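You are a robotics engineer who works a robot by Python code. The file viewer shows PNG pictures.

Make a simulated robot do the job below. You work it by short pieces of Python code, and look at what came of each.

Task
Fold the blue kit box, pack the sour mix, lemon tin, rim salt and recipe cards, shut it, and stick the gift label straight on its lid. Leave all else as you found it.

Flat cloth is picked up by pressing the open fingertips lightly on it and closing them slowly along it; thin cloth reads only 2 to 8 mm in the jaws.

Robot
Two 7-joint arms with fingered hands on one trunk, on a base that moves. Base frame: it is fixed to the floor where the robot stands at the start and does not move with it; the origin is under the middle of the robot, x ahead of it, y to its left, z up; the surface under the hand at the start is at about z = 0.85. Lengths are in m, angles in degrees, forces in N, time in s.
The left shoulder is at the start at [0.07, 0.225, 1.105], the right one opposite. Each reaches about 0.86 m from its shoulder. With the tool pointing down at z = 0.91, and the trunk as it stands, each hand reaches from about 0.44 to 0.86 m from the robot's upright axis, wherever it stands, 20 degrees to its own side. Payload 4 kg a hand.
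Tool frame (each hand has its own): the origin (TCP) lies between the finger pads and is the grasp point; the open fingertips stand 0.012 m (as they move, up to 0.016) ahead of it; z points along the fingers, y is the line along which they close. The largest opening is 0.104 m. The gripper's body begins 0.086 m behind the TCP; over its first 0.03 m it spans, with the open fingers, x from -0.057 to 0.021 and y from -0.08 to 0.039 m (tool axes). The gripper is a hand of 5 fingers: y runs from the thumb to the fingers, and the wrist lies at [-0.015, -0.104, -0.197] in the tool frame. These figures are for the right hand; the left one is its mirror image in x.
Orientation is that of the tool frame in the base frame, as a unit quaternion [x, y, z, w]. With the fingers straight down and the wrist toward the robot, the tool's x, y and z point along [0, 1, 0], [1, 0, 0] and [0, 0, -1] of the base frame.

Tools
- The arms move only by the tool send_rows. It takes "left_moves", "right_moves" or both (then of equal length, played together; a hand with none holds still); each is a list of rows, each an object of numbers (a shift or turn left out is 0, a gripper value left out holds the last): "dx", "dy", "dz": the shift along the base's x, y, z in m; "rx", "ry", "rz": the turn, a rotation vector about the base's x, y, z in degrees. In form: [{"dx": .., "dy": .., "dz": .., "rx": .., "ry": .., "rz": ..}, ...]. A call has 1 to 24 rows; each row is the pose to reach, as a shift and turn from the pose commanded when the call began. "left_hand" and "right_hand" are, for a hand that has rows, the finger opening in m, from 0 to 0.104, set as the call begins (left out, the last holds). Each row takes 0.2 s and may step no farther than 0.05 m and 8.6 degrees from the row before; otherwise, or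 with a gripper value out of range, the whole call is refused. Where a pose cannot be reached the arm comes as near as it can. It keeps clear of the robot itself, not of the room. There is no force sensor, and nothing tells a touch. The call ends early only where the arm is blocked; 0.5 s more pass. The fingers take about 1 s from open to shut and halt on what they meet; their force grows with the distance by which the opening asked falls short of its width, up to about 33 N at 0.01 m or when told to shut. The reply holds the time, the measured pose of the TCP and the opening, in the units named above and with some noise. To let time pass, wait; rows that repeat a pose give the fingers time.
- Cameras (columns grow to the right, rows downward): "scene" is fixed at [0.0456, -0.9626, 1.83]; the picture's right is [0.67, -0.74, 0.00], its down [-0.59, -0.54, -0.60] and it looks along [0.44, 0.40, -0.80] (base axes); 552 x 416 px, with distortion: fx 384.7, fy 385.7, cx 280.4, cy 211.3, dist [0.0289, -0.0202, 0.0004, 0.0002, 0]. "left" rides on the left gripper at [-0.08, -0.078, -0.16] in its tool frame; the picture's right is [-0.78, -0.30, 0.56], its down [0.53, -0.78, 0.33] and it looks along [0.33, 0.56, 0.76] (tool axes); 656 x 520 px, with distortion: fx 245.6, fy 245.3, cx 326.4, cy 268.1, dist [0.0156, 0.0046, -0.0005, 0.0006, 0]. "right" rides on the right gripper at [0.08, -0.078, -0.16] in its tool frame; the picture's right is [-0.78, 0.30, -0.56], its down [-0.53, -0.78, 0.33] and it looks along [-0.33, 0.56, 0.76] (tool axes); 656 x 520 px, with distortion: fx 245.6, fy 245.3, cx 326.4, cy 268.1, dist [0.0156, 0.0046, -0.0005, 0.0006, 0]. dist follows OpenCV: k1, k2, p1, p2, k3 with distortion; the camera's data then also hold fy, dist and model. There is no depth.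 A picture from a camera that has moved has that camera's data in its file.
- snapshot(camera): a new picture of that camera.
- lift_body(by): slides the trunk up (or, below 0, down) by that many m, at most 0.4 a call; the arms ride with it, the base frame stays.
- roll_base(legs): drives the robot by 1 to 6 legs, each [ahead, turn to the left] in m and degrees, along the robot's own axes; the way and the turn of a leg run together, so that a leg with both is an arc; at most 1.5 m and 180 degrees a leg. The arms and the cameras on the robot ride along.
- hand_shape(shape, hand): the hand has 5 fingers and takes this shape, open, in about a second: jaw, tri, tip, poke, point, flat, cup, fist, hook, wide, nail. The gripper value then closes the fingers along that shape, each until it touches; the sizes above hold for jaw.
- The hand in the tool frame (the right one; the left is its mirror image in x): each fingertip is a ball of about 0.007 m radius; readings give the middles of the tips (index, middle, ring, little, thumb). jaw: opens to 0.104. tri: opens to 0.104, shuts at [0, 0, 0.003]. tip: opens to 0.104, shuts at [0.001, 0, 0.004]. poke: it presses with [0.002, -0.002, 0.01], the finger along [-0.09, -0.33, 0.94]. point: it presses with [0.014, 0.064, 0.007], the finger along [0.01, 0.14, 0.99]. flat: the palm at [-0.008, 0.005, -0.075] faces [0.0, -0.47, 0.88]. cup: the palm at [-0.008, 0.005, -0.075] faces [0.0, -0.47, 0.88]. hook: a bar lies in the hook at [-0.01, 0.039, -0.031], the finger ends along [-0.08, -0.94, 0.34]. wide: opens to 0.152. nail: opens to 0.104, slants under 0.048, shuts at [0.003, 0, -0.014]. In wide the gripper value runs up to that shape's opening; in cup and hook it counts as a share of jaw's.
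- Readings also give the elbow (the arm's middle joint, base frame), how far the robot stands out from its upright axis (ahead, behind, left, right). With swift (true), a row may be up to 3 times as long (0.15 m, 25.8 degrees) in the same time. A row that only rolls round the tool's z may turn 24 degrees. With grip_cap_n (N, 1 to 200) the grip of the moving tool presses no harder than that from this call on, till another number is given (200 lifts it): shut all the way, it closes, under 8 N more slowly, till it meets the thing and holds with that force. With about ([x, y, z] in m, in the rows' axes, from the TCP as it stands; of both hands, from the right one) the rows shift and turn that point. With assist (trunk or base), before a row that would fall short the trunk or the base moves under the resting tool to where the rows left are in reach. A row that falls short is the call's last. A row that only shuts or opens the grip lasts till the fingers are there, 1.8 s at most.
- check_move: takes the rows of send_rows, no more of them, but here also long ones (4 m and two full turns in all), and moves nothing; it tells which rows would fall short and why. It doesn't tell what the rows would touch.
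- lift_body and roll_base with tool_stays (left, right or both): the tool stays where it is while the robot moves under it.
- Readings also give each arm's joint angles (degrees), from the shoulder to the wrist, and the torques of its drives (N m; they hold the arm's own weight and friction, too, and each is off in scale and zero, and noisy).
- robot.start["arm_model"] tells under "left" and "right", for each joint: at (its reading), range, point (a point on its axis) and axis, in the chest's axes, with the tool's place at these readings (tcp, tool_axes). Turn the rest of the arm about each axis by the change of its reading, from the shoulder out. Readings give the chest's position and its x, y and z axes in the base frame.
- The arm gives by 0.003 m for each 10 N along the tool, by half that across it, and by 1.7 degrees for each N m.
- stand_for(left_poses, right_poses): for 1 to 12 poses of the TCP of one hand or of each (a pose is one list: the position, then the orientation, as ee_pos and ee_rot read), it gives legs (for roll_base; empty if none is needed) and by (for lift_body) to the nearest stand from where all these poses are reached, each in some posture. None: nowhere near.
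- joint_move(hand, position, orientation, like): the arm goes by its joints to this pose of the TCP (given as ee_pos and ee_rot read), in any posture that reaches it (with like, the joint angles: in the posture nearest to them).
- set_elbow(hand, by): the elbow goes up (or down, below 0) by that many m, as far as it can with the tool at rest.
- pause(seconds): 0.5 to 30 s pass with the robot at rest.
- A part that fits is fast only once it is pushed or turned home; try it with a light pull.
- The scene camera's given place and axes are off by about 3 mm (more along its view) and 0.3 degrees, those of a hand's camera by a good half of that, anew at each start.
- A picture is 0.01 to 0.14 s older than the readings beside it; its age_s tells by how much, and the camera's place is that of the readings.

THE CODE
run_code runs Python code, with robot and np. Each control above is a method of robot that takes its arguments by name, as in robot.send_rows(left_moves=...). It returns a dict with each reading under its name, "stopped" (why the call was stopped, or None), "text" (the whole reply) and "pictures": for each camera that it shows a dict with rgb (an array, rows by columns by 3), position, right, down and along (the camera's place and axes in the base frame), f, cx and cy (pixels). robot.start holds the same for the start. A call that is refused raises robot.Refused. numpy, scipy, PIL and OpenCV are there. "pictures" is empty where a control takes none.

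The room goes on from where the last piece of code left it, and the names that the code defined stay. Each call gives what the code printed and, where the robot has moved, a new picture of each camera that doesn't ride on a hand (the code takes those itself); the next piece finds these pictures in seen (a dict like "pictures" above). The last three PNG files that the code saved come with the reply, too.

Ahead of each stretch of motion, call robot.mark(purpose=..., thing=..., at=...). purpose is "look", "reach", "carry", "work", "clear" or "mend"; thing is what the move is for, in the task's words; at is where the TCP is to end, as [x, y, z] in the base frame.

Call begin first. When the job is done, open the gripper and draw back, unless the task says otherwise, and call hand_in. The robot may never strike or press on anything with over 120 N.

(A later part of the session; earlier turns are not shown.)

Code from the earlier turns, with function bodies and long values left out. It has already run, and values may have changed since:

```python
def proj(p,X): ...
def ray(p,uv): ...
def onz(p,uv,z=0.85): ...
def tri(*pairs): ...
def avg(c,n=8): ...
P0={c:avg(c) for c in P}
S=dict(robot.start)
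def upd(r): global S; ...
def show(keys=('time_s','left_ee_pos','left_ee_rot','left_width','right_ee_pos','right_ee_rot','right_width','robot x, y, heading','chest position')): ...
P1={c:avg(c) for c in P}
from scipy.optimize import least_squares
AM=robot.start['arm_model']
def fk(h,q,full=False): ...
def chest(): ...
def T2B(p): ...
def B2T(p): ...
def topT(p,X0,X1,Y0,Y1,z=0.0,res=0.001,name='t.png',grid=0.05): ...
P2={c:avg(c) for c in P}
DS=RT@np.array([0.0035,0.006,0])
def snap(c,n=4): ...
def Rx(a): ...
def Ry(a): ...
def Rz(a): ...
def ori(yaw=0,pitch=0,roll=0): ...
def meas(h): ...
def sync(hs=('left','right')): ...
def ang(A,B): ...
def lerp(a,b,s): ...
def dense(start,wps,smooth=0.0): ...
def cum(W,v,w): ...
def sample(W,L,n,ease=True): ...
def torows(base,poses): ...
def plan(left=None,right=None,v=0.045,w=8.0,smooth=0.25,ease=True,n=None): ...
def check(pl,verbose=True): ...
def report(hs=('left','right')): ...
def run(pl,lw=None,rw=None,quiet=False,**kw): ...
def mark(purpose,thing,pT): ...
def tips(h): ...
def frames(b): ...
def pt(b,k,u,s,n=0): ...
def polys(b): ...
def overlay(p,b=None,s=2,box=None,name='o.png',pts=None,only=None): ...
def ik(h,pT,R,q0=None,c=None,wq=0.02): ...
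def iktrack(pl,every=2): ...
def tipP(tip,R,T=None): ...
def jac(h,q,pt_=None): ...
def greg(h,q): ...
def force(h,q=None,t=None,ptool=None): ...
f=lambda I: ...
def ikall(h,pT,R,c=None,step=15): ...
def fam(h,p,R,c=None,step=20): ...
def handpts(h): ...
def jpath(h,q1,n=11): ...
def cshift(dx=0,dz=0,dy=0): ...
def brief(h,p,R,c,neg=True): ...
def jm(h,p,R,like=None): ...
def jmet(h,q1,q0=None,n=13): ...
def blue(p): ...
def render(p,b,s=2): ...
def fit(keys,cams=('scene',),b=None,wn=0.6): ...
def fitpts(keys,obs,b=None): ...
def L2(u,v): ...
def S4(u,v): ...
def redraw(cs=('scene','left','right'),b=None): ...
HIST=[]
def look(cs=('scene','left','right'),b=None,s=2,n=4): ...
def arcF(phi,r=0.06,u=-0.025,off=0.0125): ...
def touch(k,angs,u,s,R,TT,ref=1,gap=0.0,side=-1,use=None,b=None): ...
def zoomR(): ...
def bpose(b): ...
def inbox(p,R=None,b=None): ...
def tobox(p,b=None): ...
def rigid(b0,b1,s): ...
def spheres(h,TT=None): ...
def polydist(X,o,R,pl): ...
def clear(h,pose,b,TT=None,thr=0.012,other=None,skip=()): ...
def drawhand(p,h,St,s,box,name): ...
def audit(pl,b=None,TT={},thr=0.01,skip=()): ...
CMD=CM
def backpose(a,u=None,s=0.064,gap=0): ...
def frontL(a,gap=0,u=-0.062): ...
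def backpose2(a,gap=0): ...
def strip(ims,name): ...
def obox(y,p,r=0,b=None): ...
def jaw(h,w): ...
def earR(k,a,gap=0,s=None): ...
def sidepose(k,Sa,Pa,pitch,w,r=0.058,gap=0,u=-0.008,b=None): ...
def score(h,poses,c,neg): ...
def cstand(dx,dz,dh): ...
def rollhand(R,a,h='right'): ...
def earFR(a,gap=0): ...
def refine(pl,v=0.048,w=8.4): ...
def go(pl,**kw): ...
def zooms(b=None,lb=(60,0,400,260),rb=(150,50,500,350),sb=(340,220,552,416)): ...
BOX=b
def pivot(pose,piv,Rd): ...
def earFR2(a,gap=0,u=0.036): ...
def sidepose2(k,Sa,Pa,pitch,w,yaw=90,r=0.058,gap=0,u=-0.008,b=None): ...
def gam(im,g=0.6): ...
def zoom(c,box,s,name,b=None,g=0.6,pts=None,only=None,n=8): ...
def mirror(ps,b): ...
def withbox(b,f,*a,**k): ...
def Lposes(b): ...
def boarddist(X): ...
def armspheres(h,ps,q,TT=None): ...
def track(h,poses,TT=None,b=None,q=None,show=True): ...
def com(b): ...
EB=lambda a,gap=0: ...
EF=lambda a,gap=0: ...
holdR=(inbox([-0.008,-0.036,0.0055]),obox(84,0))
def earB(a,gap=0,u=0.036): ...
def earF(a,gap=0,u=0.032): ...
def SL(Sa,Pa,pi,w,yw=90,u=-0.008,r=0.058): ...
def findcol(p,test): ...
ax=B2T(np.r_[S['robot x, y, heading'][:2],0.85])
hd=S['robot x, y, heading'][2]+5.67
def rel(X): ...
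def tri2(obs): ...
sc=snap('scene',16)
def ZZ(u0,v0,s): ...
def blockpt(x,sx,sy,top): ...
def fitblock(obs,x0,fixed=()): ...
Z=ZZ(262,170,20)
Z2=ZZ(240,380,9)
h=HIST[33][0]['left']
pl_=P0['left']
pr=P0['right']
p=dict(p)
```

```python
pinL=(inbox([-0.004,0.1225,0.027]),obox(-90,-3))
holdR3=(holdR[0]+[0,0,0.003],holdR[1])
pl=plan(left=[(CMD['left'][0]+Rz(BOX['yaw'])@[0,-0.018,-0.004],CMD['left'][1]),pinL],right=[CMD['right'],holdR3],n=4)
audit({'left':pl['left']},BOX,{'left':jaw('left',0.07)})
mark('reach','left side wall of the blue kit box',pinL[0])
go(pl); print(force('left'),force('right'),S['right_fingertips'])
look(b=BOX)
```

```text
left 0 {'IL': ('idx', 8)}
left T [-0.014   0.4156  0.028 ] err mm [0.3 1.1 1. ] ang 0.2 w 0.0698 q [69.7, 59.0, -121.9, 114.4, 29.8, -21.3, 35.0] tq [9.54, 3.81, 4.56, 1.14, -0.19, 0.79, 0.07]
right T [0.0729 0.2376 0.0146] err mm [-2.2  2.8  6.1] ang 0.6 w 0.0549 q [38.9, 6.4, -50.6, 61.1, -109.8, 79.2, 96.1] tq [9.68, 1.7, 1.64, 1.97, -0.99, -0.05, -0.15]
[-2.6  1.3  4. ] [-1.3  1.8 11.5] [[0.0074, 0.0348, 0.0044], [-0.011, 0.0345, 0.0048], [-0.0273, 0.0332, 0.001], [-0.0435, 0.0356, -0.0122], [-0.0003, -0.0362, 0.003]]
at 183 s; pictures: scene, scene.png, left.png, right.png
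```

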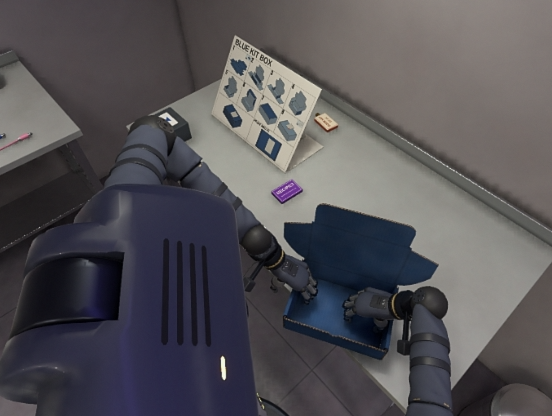

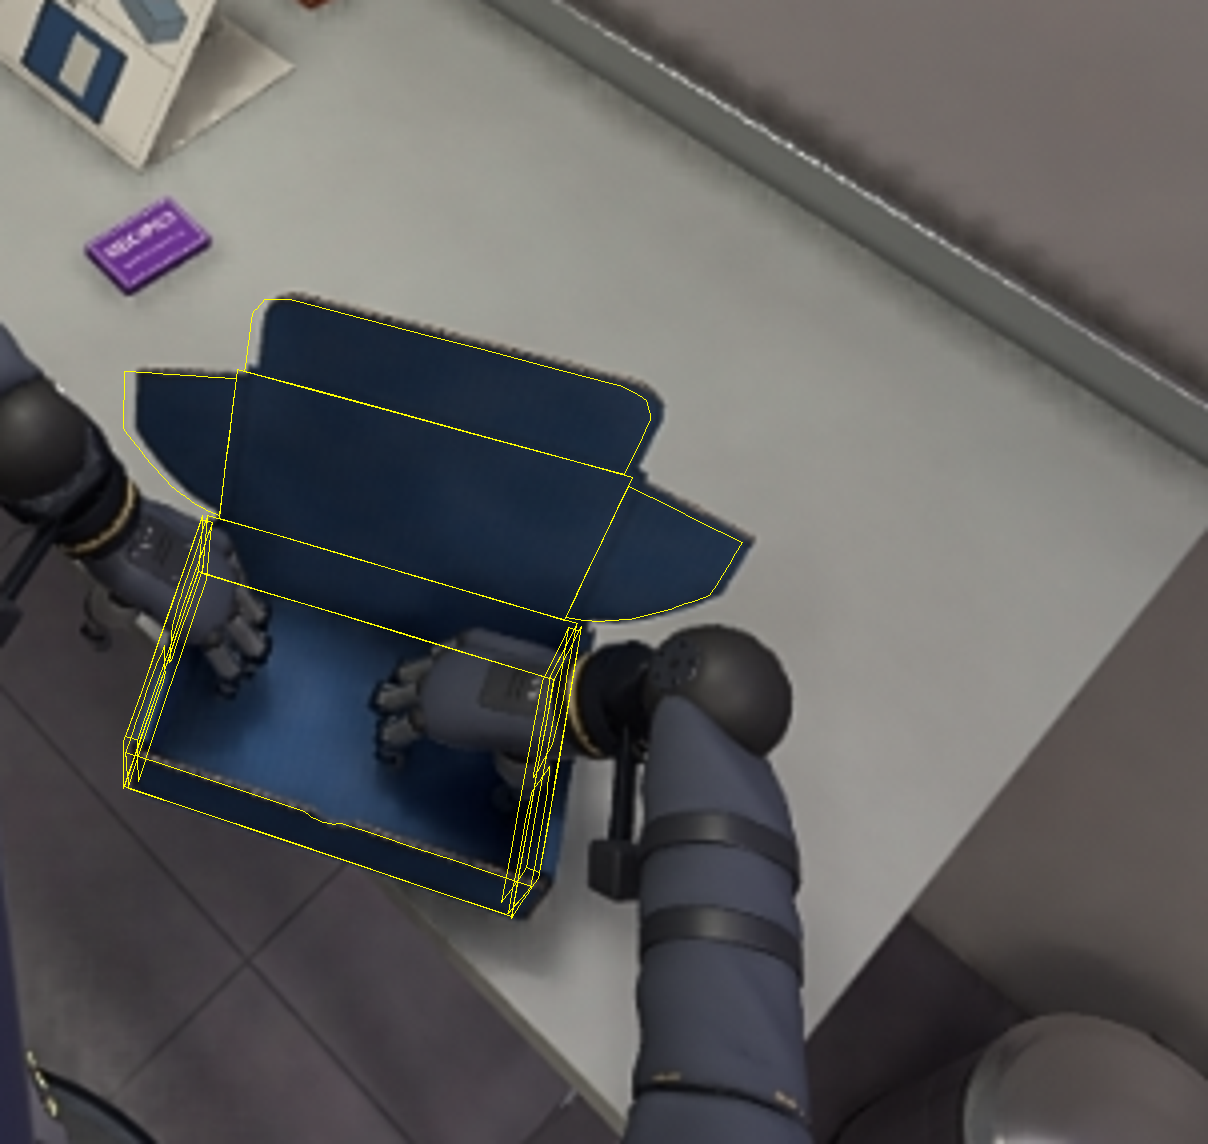

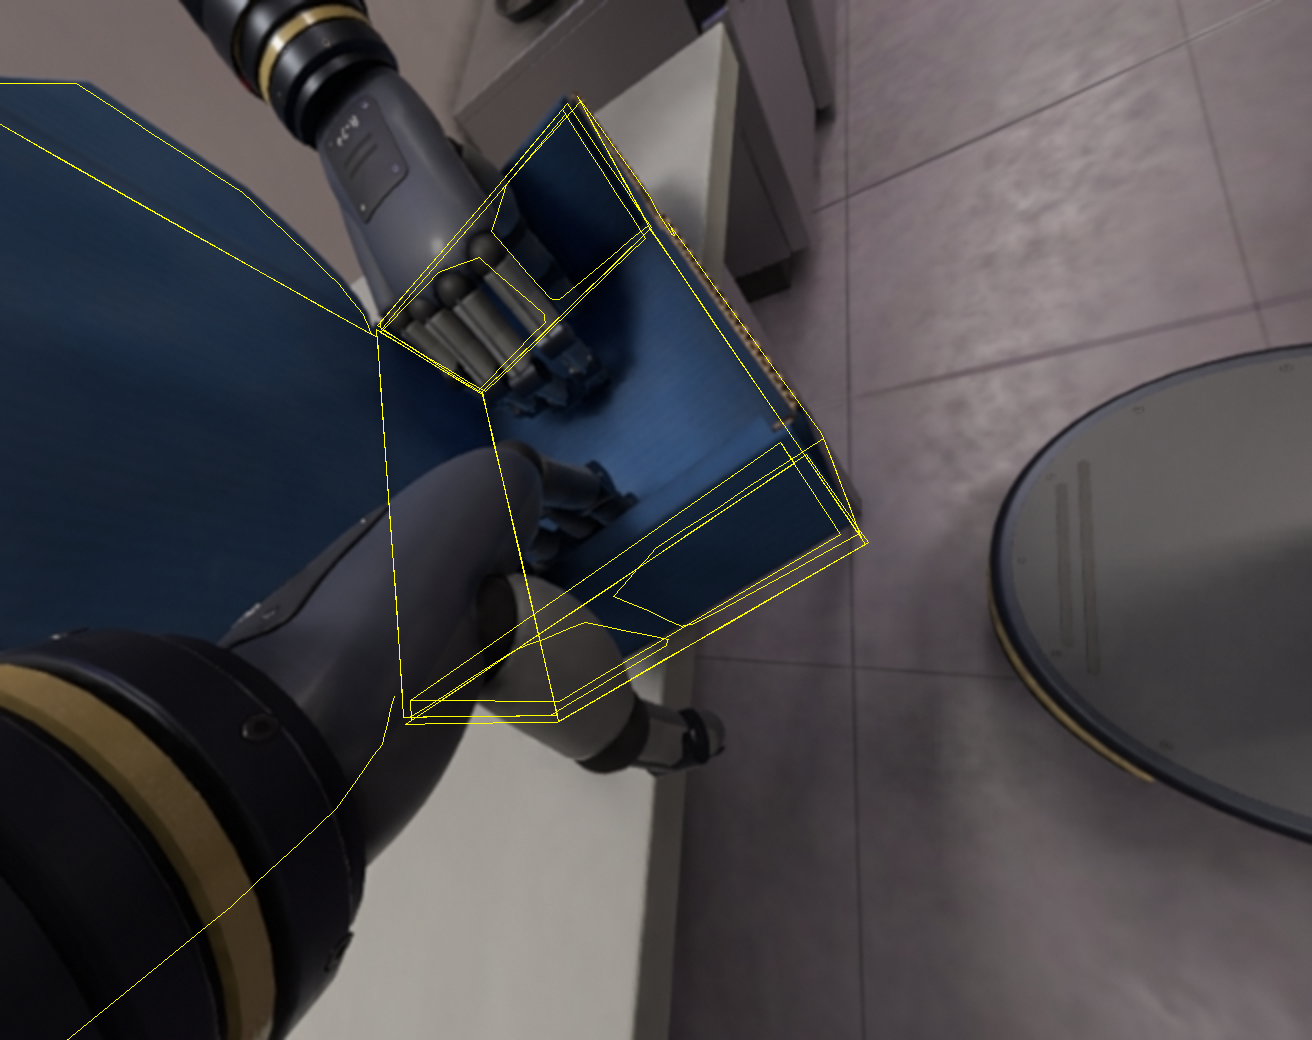

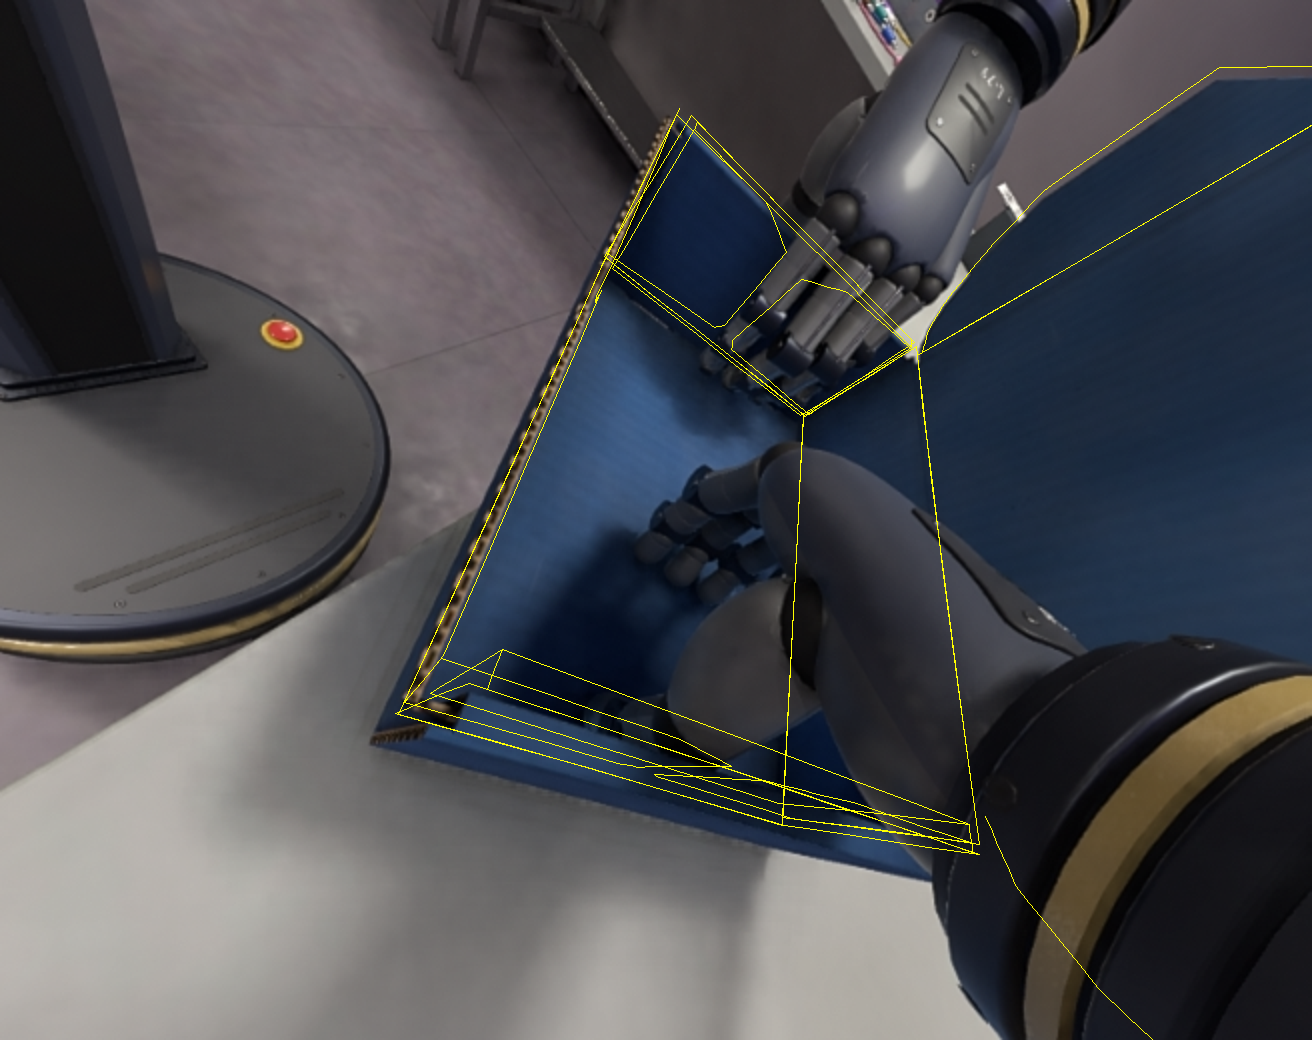

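```python
import inspect
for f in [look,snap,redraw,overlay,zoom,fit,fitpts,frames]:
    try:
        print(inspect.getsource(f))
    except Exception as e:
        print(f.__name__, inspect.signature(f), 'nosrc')
print(L2,S4)
look()
```

```text
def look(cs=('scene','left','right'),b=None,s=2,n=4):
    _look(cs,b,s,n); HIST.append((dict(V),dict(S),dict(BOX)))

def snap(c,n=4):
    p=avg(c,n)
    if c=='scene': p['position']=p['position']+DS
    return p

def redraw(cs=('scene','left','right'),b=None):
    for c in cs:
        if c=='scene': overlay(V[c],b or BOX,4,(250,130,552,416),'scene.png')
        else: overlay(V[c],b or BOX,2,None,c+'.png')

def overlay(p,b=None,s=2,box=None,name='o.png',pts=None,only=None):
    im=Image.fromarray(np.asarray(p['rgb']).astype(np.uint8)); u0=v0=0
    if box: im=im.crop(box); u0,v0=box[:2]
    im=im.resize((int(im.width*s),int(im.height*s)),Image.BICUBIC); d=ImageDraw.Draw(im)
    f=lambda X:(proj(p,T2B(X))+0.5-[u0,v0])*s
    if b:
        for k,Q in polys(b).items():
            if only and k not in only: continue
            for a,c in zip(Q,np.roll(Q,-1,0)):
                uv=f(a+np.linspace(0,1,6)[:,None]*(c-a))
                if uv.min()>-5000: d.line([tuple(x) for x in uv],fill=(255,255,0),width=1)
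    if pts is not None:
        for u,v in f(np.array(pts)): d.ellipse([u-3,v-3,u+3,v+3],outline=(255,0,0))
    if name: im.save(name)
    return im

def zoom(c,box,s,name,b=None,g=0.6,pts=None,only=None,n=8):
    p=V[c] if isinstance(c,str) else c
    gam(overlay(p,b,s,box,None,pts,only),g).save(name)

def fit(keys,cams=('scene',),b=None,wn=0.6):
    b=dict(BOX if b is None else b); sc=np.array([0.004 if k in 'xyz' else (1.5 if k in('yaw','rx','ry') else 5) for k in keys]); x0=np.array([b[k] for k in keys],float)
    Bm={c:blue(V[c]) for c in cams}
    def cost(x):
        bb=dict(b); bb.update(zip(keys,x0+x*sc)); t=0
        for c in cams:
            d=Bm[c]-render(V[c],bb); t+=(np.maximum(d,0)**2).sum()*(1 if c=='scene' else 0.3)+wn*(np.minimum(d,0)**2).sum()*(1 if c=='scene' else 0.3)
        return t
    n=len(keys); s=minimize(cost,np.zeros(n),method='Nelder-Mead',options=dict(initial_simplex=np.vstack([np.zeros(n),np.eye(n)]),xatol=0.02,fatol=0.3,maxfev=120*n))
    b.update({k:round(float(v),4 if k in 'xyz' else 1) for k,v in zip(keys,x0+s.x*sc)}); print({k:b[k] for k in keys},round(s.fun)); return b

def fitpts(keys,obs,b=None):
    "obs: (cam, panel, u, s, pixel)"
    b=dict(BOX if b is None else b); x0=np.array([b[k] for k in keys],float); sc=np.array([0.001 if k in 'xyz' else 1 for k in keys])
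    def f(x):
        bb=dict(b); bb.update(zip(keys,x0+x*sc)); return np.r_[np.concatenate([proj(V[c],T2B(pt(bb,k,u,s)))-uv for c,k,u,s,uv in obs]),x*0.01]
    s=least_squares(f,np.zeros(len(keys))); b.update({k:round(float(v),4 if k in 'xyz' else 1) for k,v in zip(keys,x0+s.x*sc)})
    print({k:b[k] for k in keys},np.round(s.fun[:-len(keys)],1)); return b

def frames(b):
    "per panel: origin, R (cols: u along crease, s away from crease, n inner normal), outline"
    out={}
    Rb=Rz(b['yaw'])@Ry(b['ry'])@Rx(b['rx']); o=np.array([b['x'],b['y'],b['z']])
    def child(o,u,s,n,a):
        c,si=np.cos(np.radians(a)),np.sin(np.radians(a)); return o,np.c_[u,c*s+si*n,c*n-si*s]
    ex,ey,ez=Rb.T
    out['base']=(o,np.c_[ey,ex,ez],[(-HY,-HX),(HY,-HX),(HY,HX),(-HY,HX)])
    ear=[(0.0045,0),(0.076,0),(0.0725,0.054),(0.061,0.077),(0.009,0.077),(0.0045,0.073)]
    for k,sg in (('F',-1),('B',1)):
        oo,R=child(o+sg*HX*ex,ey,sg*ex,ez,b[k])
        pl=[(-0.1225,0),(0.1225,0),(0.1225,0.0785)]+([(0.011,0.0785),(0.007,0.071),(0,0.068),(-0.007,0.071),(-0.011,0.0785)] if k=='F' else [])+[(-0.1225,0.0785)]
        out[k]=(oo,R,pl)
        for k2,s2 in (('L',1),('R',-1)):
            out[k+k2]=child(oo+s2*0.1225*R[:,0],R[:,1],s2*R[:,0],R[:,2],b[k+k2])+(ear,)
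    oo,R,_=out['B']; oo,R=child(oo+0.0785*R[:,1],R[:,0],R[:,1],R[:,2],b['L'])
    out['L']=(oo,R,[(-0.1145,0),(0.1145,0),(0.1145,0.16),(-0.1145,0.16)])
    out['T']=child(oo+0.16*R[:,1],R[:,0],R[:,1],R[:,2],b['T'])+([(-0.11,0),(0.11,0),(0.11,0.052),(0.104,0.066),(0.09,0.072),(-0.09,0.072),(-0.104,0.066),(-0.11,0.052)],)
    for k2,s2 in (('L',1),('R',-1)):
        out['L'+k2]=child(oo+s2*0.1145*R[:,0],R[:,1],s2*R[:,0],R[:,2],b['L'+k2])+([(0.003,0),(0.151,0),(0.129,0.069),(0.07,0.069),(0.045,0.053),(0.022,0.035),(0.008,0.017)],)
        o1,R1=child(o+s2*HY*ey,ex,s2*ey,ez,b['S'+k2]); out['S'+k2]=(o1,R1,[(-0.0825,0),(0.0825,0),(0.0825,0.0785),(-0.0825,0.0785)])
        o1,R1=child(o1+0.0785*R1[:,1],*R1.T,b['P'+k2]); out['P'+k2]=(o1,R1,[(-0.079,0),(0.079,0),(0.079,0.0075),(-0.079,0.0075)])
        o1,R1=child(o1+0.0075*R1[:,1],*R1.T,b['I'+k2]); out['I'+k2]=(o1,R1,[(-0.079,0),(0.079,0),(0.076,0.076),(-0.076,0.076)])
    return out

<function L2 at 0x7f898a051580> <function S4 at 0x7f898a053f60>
at 183 s; pictures: scene.png, left.png, right.png
```

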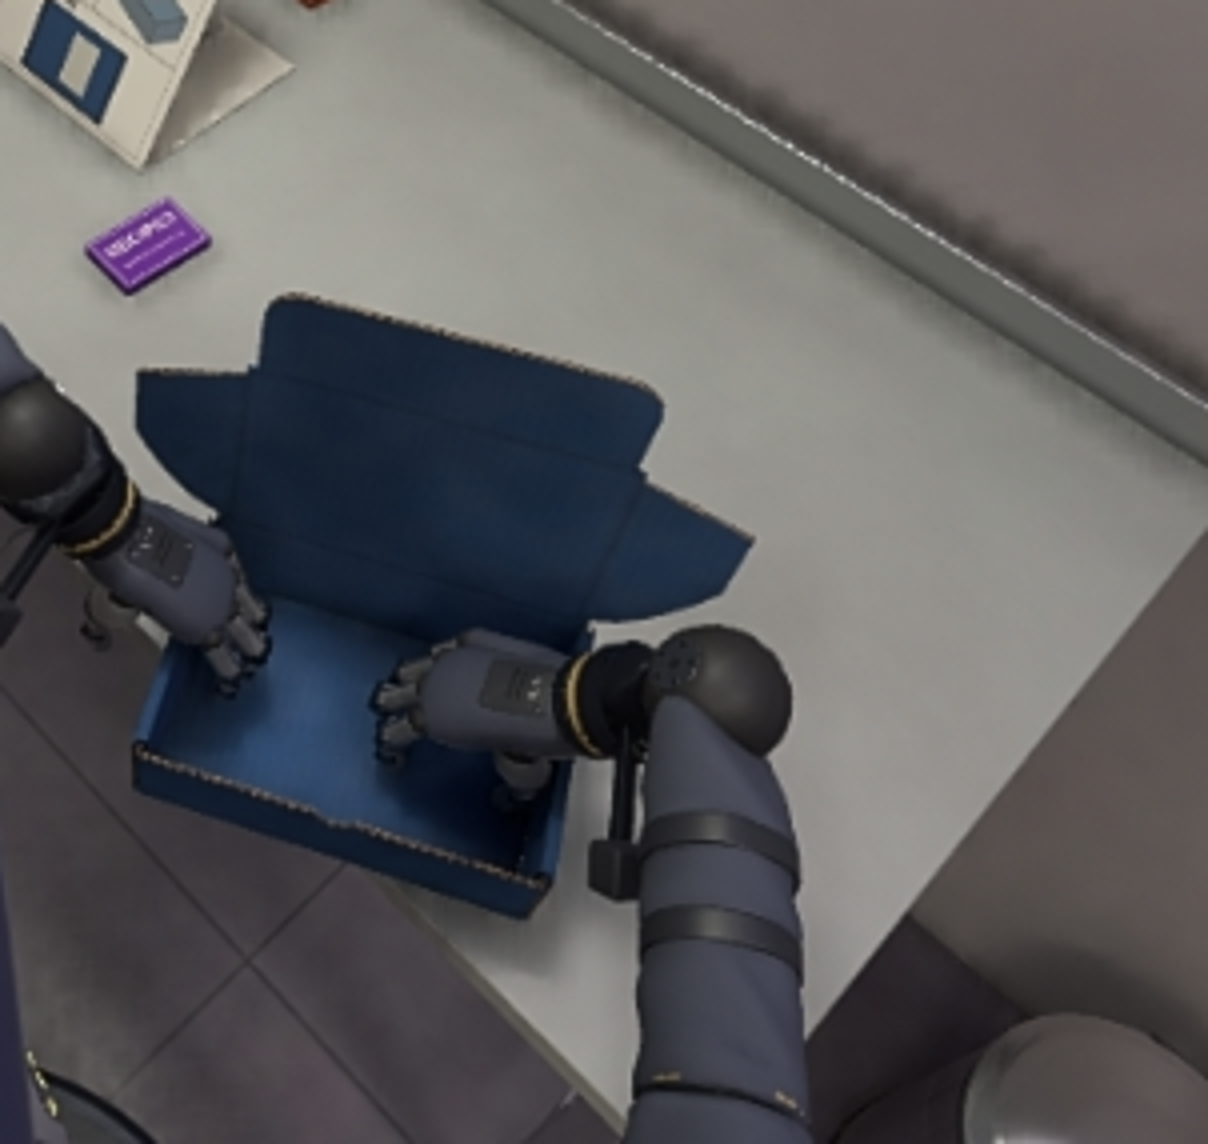

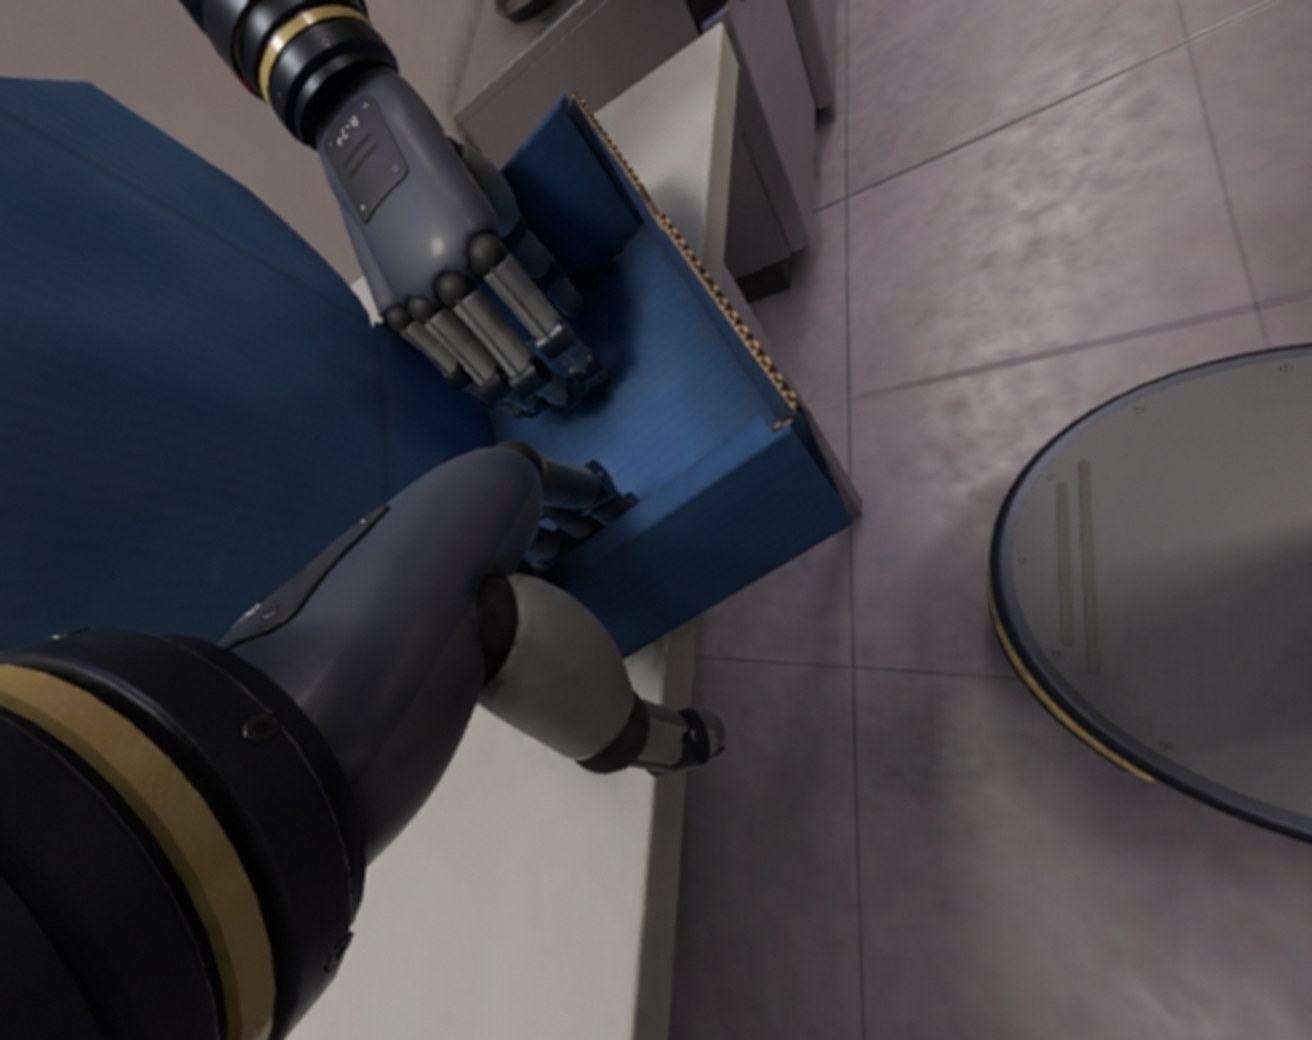

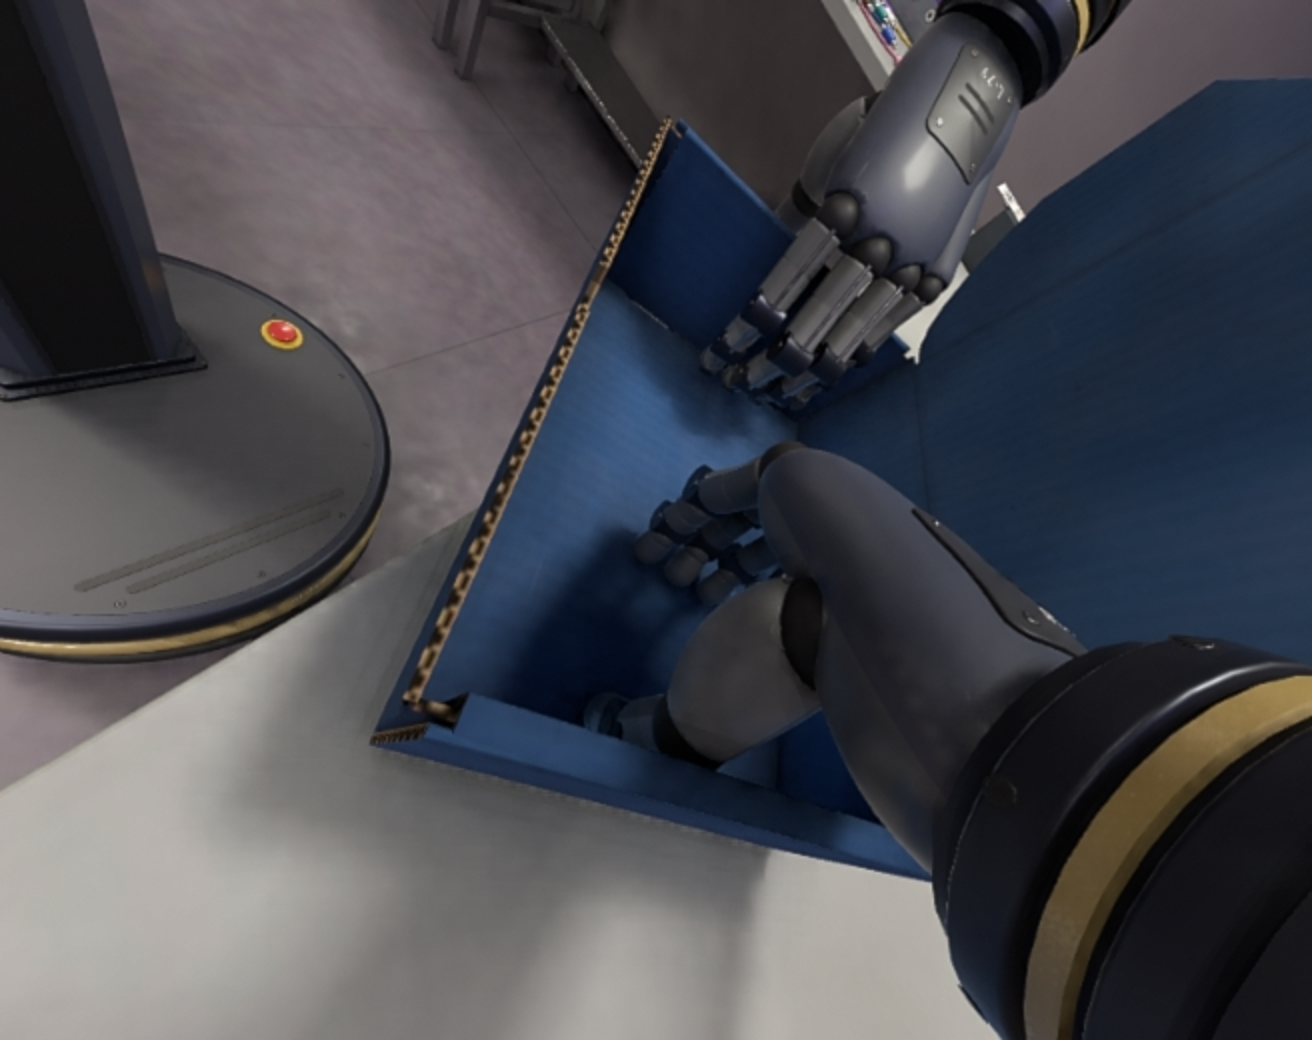

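```python
obs=[('left','F',0.1225,0.0785,L2(795,410)),('left','F',-0.1225,0.0785,L2(572,95)),('left','SL',-0.0825,0,L2(852,523)),
('right','F',-0.1225,0.0785,L2(408,703)),('right','F',0.1225,0.0785,L2(670,120)),('right','SR',-0.0825,0,L2(374,745))]
bb=fitpts(['x','y','yaw','F'],obs)
bl=fitpts(['x','y','yaw'],obs[:3],bb)
br=fitpts(['x','y','yaw'],obs[3:],bb)
redraw(b=bb)
print(tobox(meas('left')[0],bl),tobox(meas('right')[0],br))
print(np.round([tobox(t,bl) for t in tips('left')],4))
report()
```

```text
{'x': 0.0536, 'y': 0.3004, 'yaw': 28.6, 'F': 85.0} [ 2.6  0.6  1.7 -4.   0.1  0.9  1.   1.8  3.7 -0.3 -0.1 -0. ]
{'x': 0.0554, 'y': 0.3017, 'yaw': 29.4} [ 0.9  0.  -1.2 -1.  -1.   0.4]
{'x': 0.0524, 'y': 0.3005, 'yaw': 28.9} [ 0.2  0.8  2.1 -2.  -0.5 -0.6]
[-0.00454261  0.13332513  0.028     ] [-0.01242974 -0.06493974  0.0146    ]
[[-0.0114  0.0918  0.022 ]
 [ 0.0064  0.0918  0.0218]
 [ 0.022   0.0919  0.0261]
 [ 0.0369  0.0887  0.0379]
 [-0.0044  0.1762  0.0275]]
left T [-0.014   0.4156  0.028 ] err mm [0.3 1.1 1. ] ang 0.2 w 0.0698 q [69.7, 59.0, -121.9, 114.4, 29.8, -21.3, 35.0] tq [9.54, 3.81, 4.56, 1.14, -0.19, 0.79, 0.07]
right T [0.0729 0.2376 0.0146] err mm [-2.2  2.8  6.1] ang 0.6 w 0.0549 q [38.9, 6.4, -50.6, 61.1, -109.8, 79.2, 96.1] tq [9.68, 1.7, 1.64, 1.97, -0.99, -0.05, -0.15]
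at 183 s; pictures: scene.png, left.png, right.png
```

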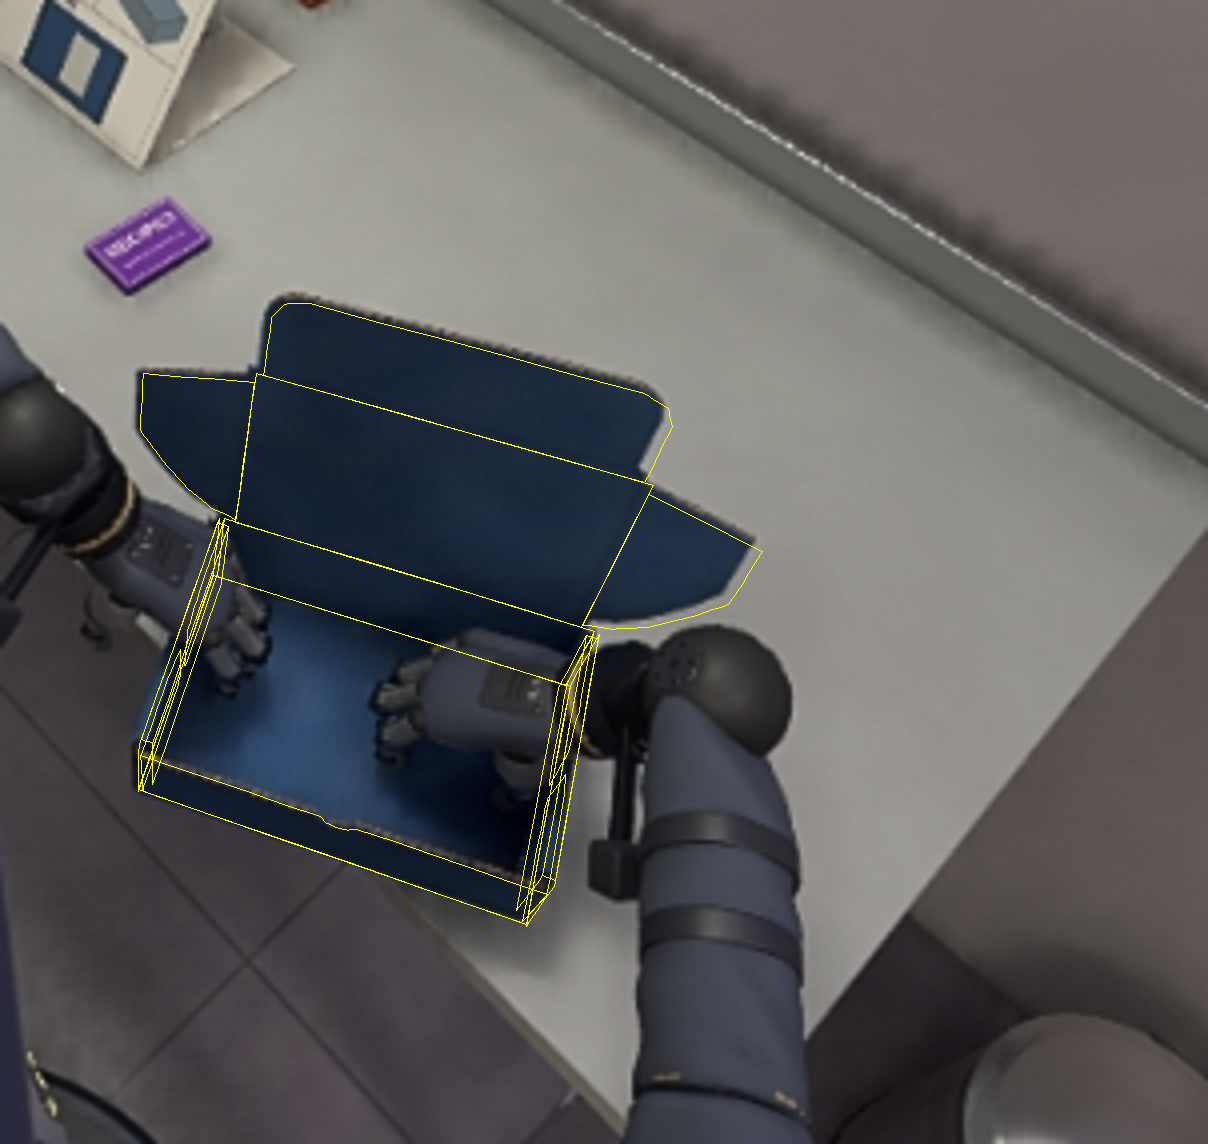

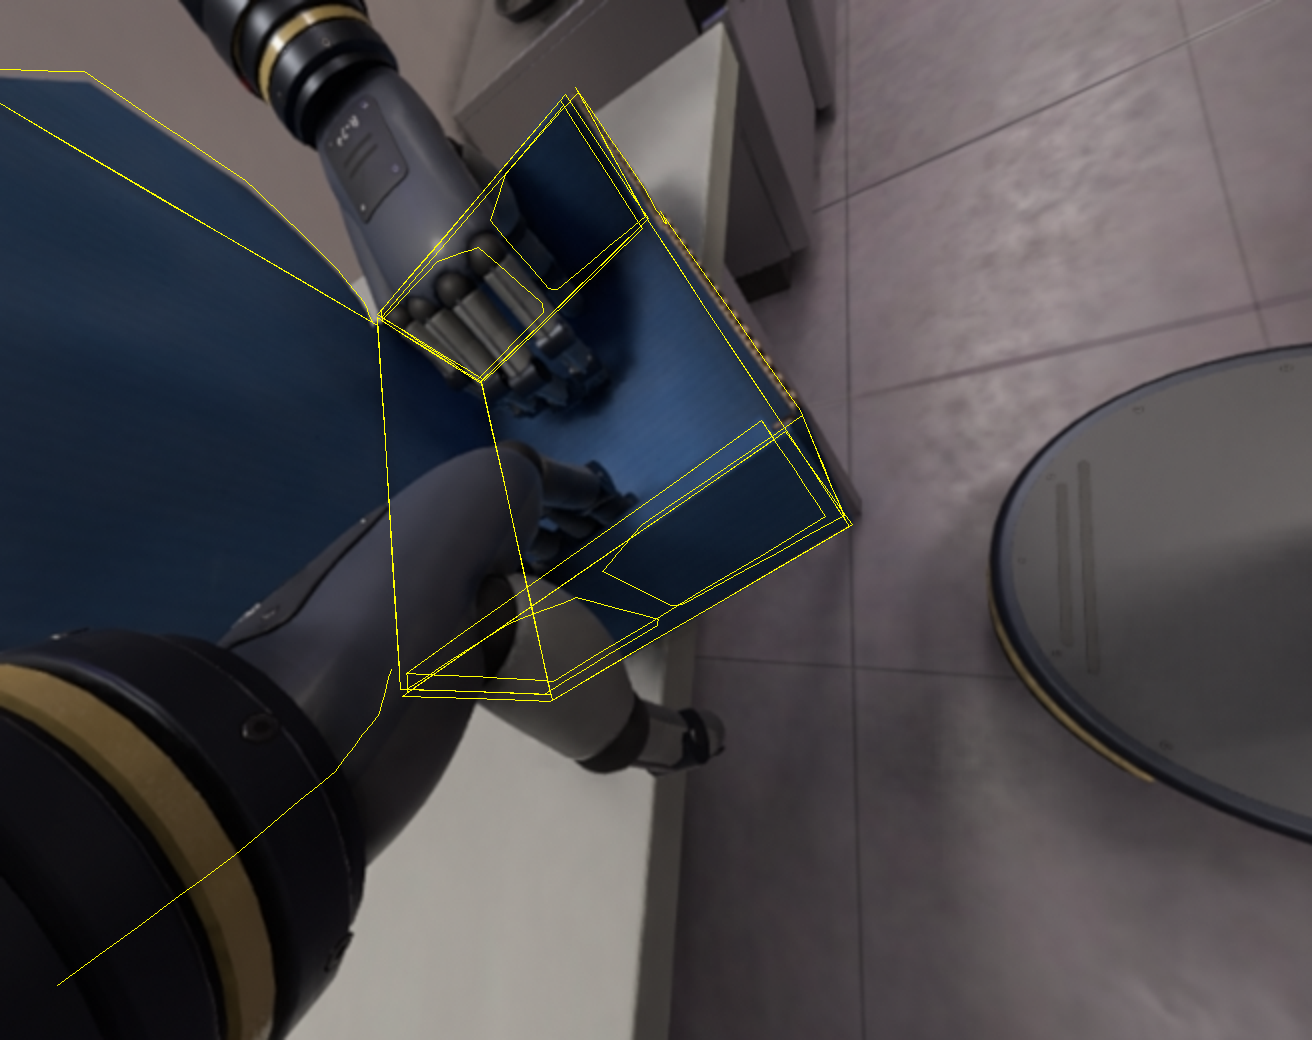

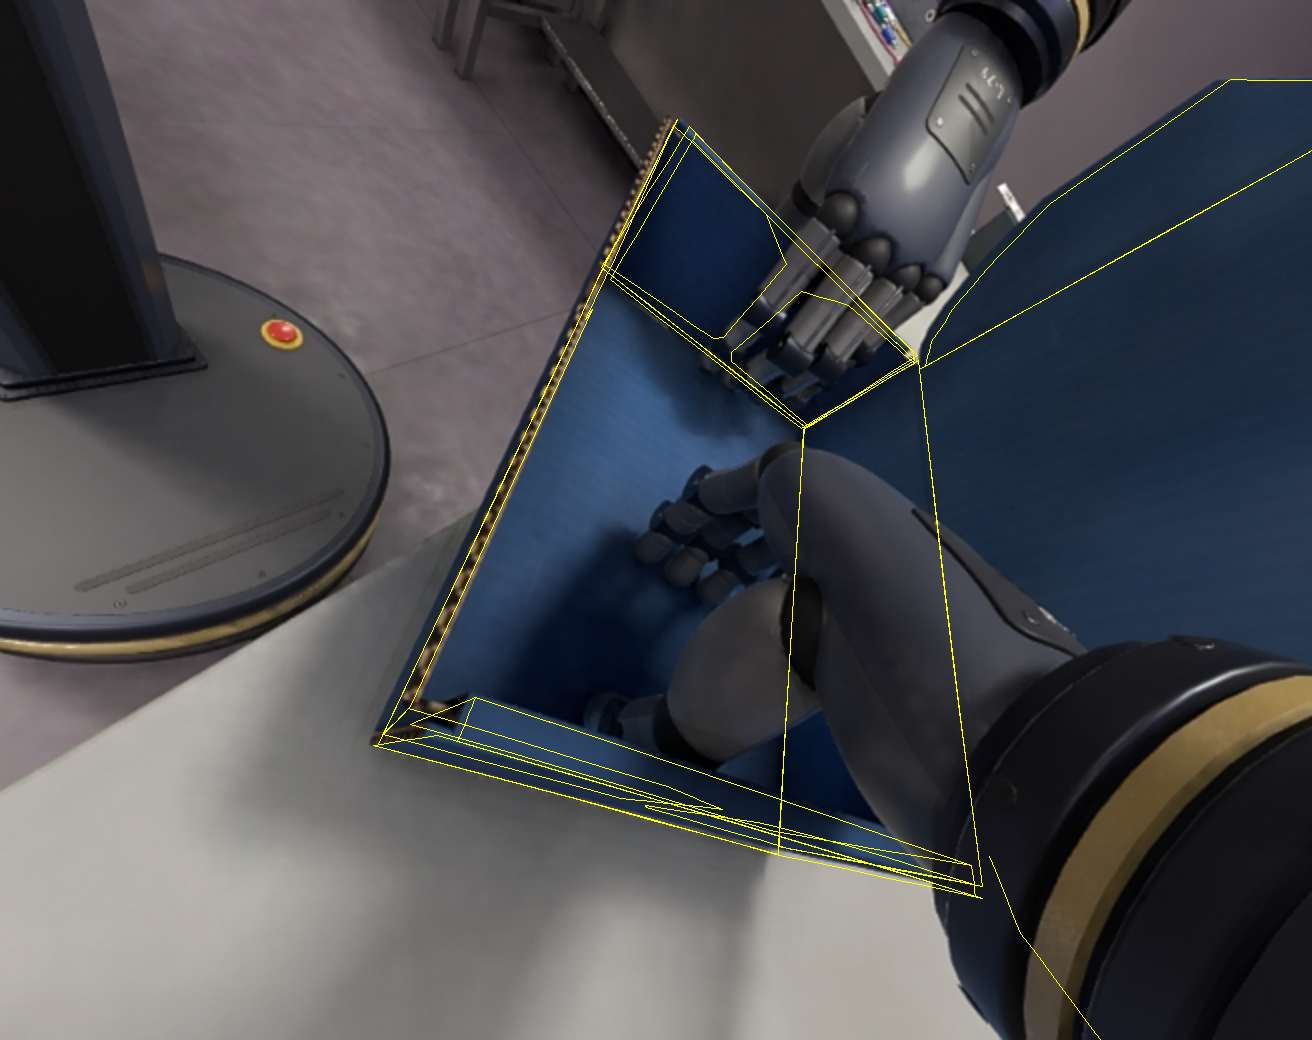

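```python
BOX.update(x=0.0545,y=0.3010,yaw=29.0)
print('left R in box',np.round(Rz(-BOX['yaw'])@CMD['left'][1],2)); print('right R in box',np.round(Rz(-BOX['yaw'])@CMD['right'][1],2))
pinL2=inbox([-0.004,0.1215,0.030],obox(-90,0,0))
print(ang(pinL2[1],CMD['left'][1]))
B1=dict(BOX,x=0.14,y=0.43,yaw=-20.)
rel=Rz(-BOX['yaw'])@CMD['left'][1]
bs=[rigid(BOX,B1,s) for s in np.linspace(0,1,7)]
dr=[inbox([-0.004,0.1215,0.030],rel,b) for b in bs]
track('left',dr,jaw('left',0.01),bs)
pr=tobox(CMD['right'][0]); Rr=CMD['right'][1]
upR=[inbox([pr[0],pr[1]+0.012,0.04])  ,inbox([pr[0]-0.005,pr[1]+0.012,0.10]),inbox([pr[0]-0.05,pr[1]-0.02,0.16]),np.array([0.0,0.10,0.26])]
wr=[(upR[0],Rr),(upR[1],Rr),(upR[2],Rz(-10)@Rr),(upR[3],ori(80,10))]
track('right',wr,jaw('right',0.05),BOX)
for w_ in wr: print(clear('right',w_,BOX,jaw('right',0.05),0.03))
print(S['chest position'], B2T(S['chest position']))
```

```text
left R in box [[ 1.    0.   -0.  ]
 [ 0.   -1.    0.05]
 [-0.   -0.05 -1.  ]]
right R in box [[-0.99  0.13  0.  ]
 [ 0.13  0.99  0.  ]
 [ 0.    0.   -1.  ]]
28.952542068635363
left 0 [  70   57 -121  114   31  -22   36] e 0.0 0.0 wrist [-0.04  0.49  0.23] board 0.429 arm-box LL 0.038
left 1 [  89   49 -145  106   36   -4   34] e 0.0 0.0 wrist [0.   0.53 0.23] board 0.382 arm-box LL 0.038
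left 2 [  91   48 -147   97  -18   11   83] e 0.0 0.0 wrist [0.05 0.56 0.23] board 0.333 arm-box LL 0.038
left 3 [  89   47 -143   86  -19   25   76] e 0.0 0.0 wrist [0.09 0.58 0.23] board 0.287 arm-box LL 0.038
left 4 [  86   45 -139   73  -18   39   69] e 0.0 0.0 wrist [0.14 0.6  0.23] board 0.243 arm-box LL 0.038
left 5 [  82   40 -136   58  -18   52   61] e 0.0 0.0 wrist [0.18 0.62 0.23] board 0.202 arm-box LL 0.038
left 6 [  76   32 -134   37  -17   68   52] e 0.0 0.0 wrist [0.22 0.63 0.23] board 0.166 arm-box LL 0.038
right 0 [  39    7  -51   67 -110   81  102] e 0.0 0.0 wrist [0.12 0.15 0.24] board 0.506 arm-box LR 0.054
right 1 [  41   10  -49   77 -109   87  110] e 0.0 0.0 wrist [0.12 0.15 0.3 ] board 0.520 arm-box T 0.073
right 2 [  38   20  -43   97 -108   90  126] e 0.0 0.0 wrist [0.08 0.09 0.36] board 0.588 arm-box T 0.153
right 3 [ 26  36 -19 121 -97  88 145] e 0.0 0.0 wrist [-0.01 -0.04  0.44] board 0.717 arm-box T 0.326
{'base': ('mid', 25), 'FR': ('link', 18), 'BR': ('link', 28), 'SR': ('link', 19), 'PR': ('link', 12), 'IR': ('link', 12), 'table': ('mid', 29)}
{'PR': ('thumb', 25), 'IR': ('thumb', 25)}
{}
{}
[-0.0122, -0.8095, 1.3521] [-0.40038509  0.25456308  0.5021    ]
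at 183 s; pictures: none, as the robot has not moved
```

```python
print(AM['left']['range'],AM['right']['range'])
pl=plan(left=dr,v=0.03,w=6)
print(len(pl['left'])); print(check(pl,False)['text'])
q=None
for ps in pl['left']:
    q=ik('left',*ps,q)[0]; print(np.round(q).astype(int))
```

```text
[[-66.0, 170.0], [-23.0, 147.0], [-147.0, 147.0], [2.0, 144.0], [-164.0, 164.0], [-115.0, 115.0], [-172.0, 172.0]] [[-66.0, 170.0], [-23.0, 147.0], [-147.0, 147.0], [2.0, 144.0], [-164.0, 164.0], [-115.0, 115.0], [-172.0, 172.0]]
10
every row is in reach
left fingertips at the last pose, as now bent (base frame): [[0.569, -0.612, 0.875], [0.584, -0.619, 0.875], [0.599, -0.626, 0.879], [0.611, -0.635, 0.892], [0.611, -0.538, 0.881]]
[  73   57 -125  113   33  -19   33]
[  87   51 -142  107   39   -7   30]
[  72   59 -118  100   98  -20  -42]
[  67   59 -109   93  112  -29  -63]
[  65   57 -104   85  119  -38  -77]
[  64   54 -101   76  124  -46  -88]
[ 64  50 -99  66 126 -55 -97]
[  64   45  -97   54  128  -63 -107]
[  64   40  -96   43  129  -70 -114]
[  65   37  -96   37  129  -74 -118]
at 183 s; pictures: scene
```

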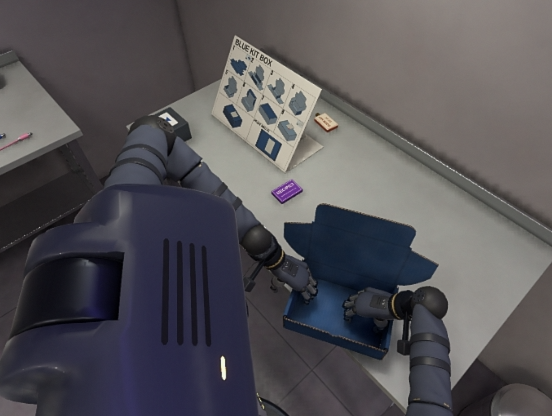

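```python
mark('reach','blue kit box',dr[0][0])
go(plan(left=[dr[0]],n=1),lw=0.0,grip_cap_n=20)
print(S['left_width'])
mark('clear','blue kit box',wr[-1][0])
pl=plan(right=wr[:3]+[(np.array([0.0,0.13,0.22]),ori(95,5))],v=0.04)
go(pl)
print(S['left_width'],force('left'))
look(b=BOX)
```

```text
left T [-0.0086  0.4053  0.032 ] err mm [-0.7 -0.   2. ] ang 0.2 w 0.0555 q [70.3, 57.5, -121.5, 114.2, 31.0, -22.3, 35.3] tq [9.87, 3.18, 4.32, 2.09, -0.15, 0.61, 0.04]
0.0555
right T [-0.0013  0.1299  0.2193] err mm [-1.3 -0.1 -0.7] ang 0.7 w 0.0495 q [32.3, 32.6, -31.9, 113.3, -97.1, 91.4, 133.8] tq [11.67, 1.92, 4.6, 3.82, 0.68, -0.53, -0.1]
0.0038 [-0.1 -1.2 -0.2]
at 187 s; pictures: scene, scene.png, left.png, right.png
```

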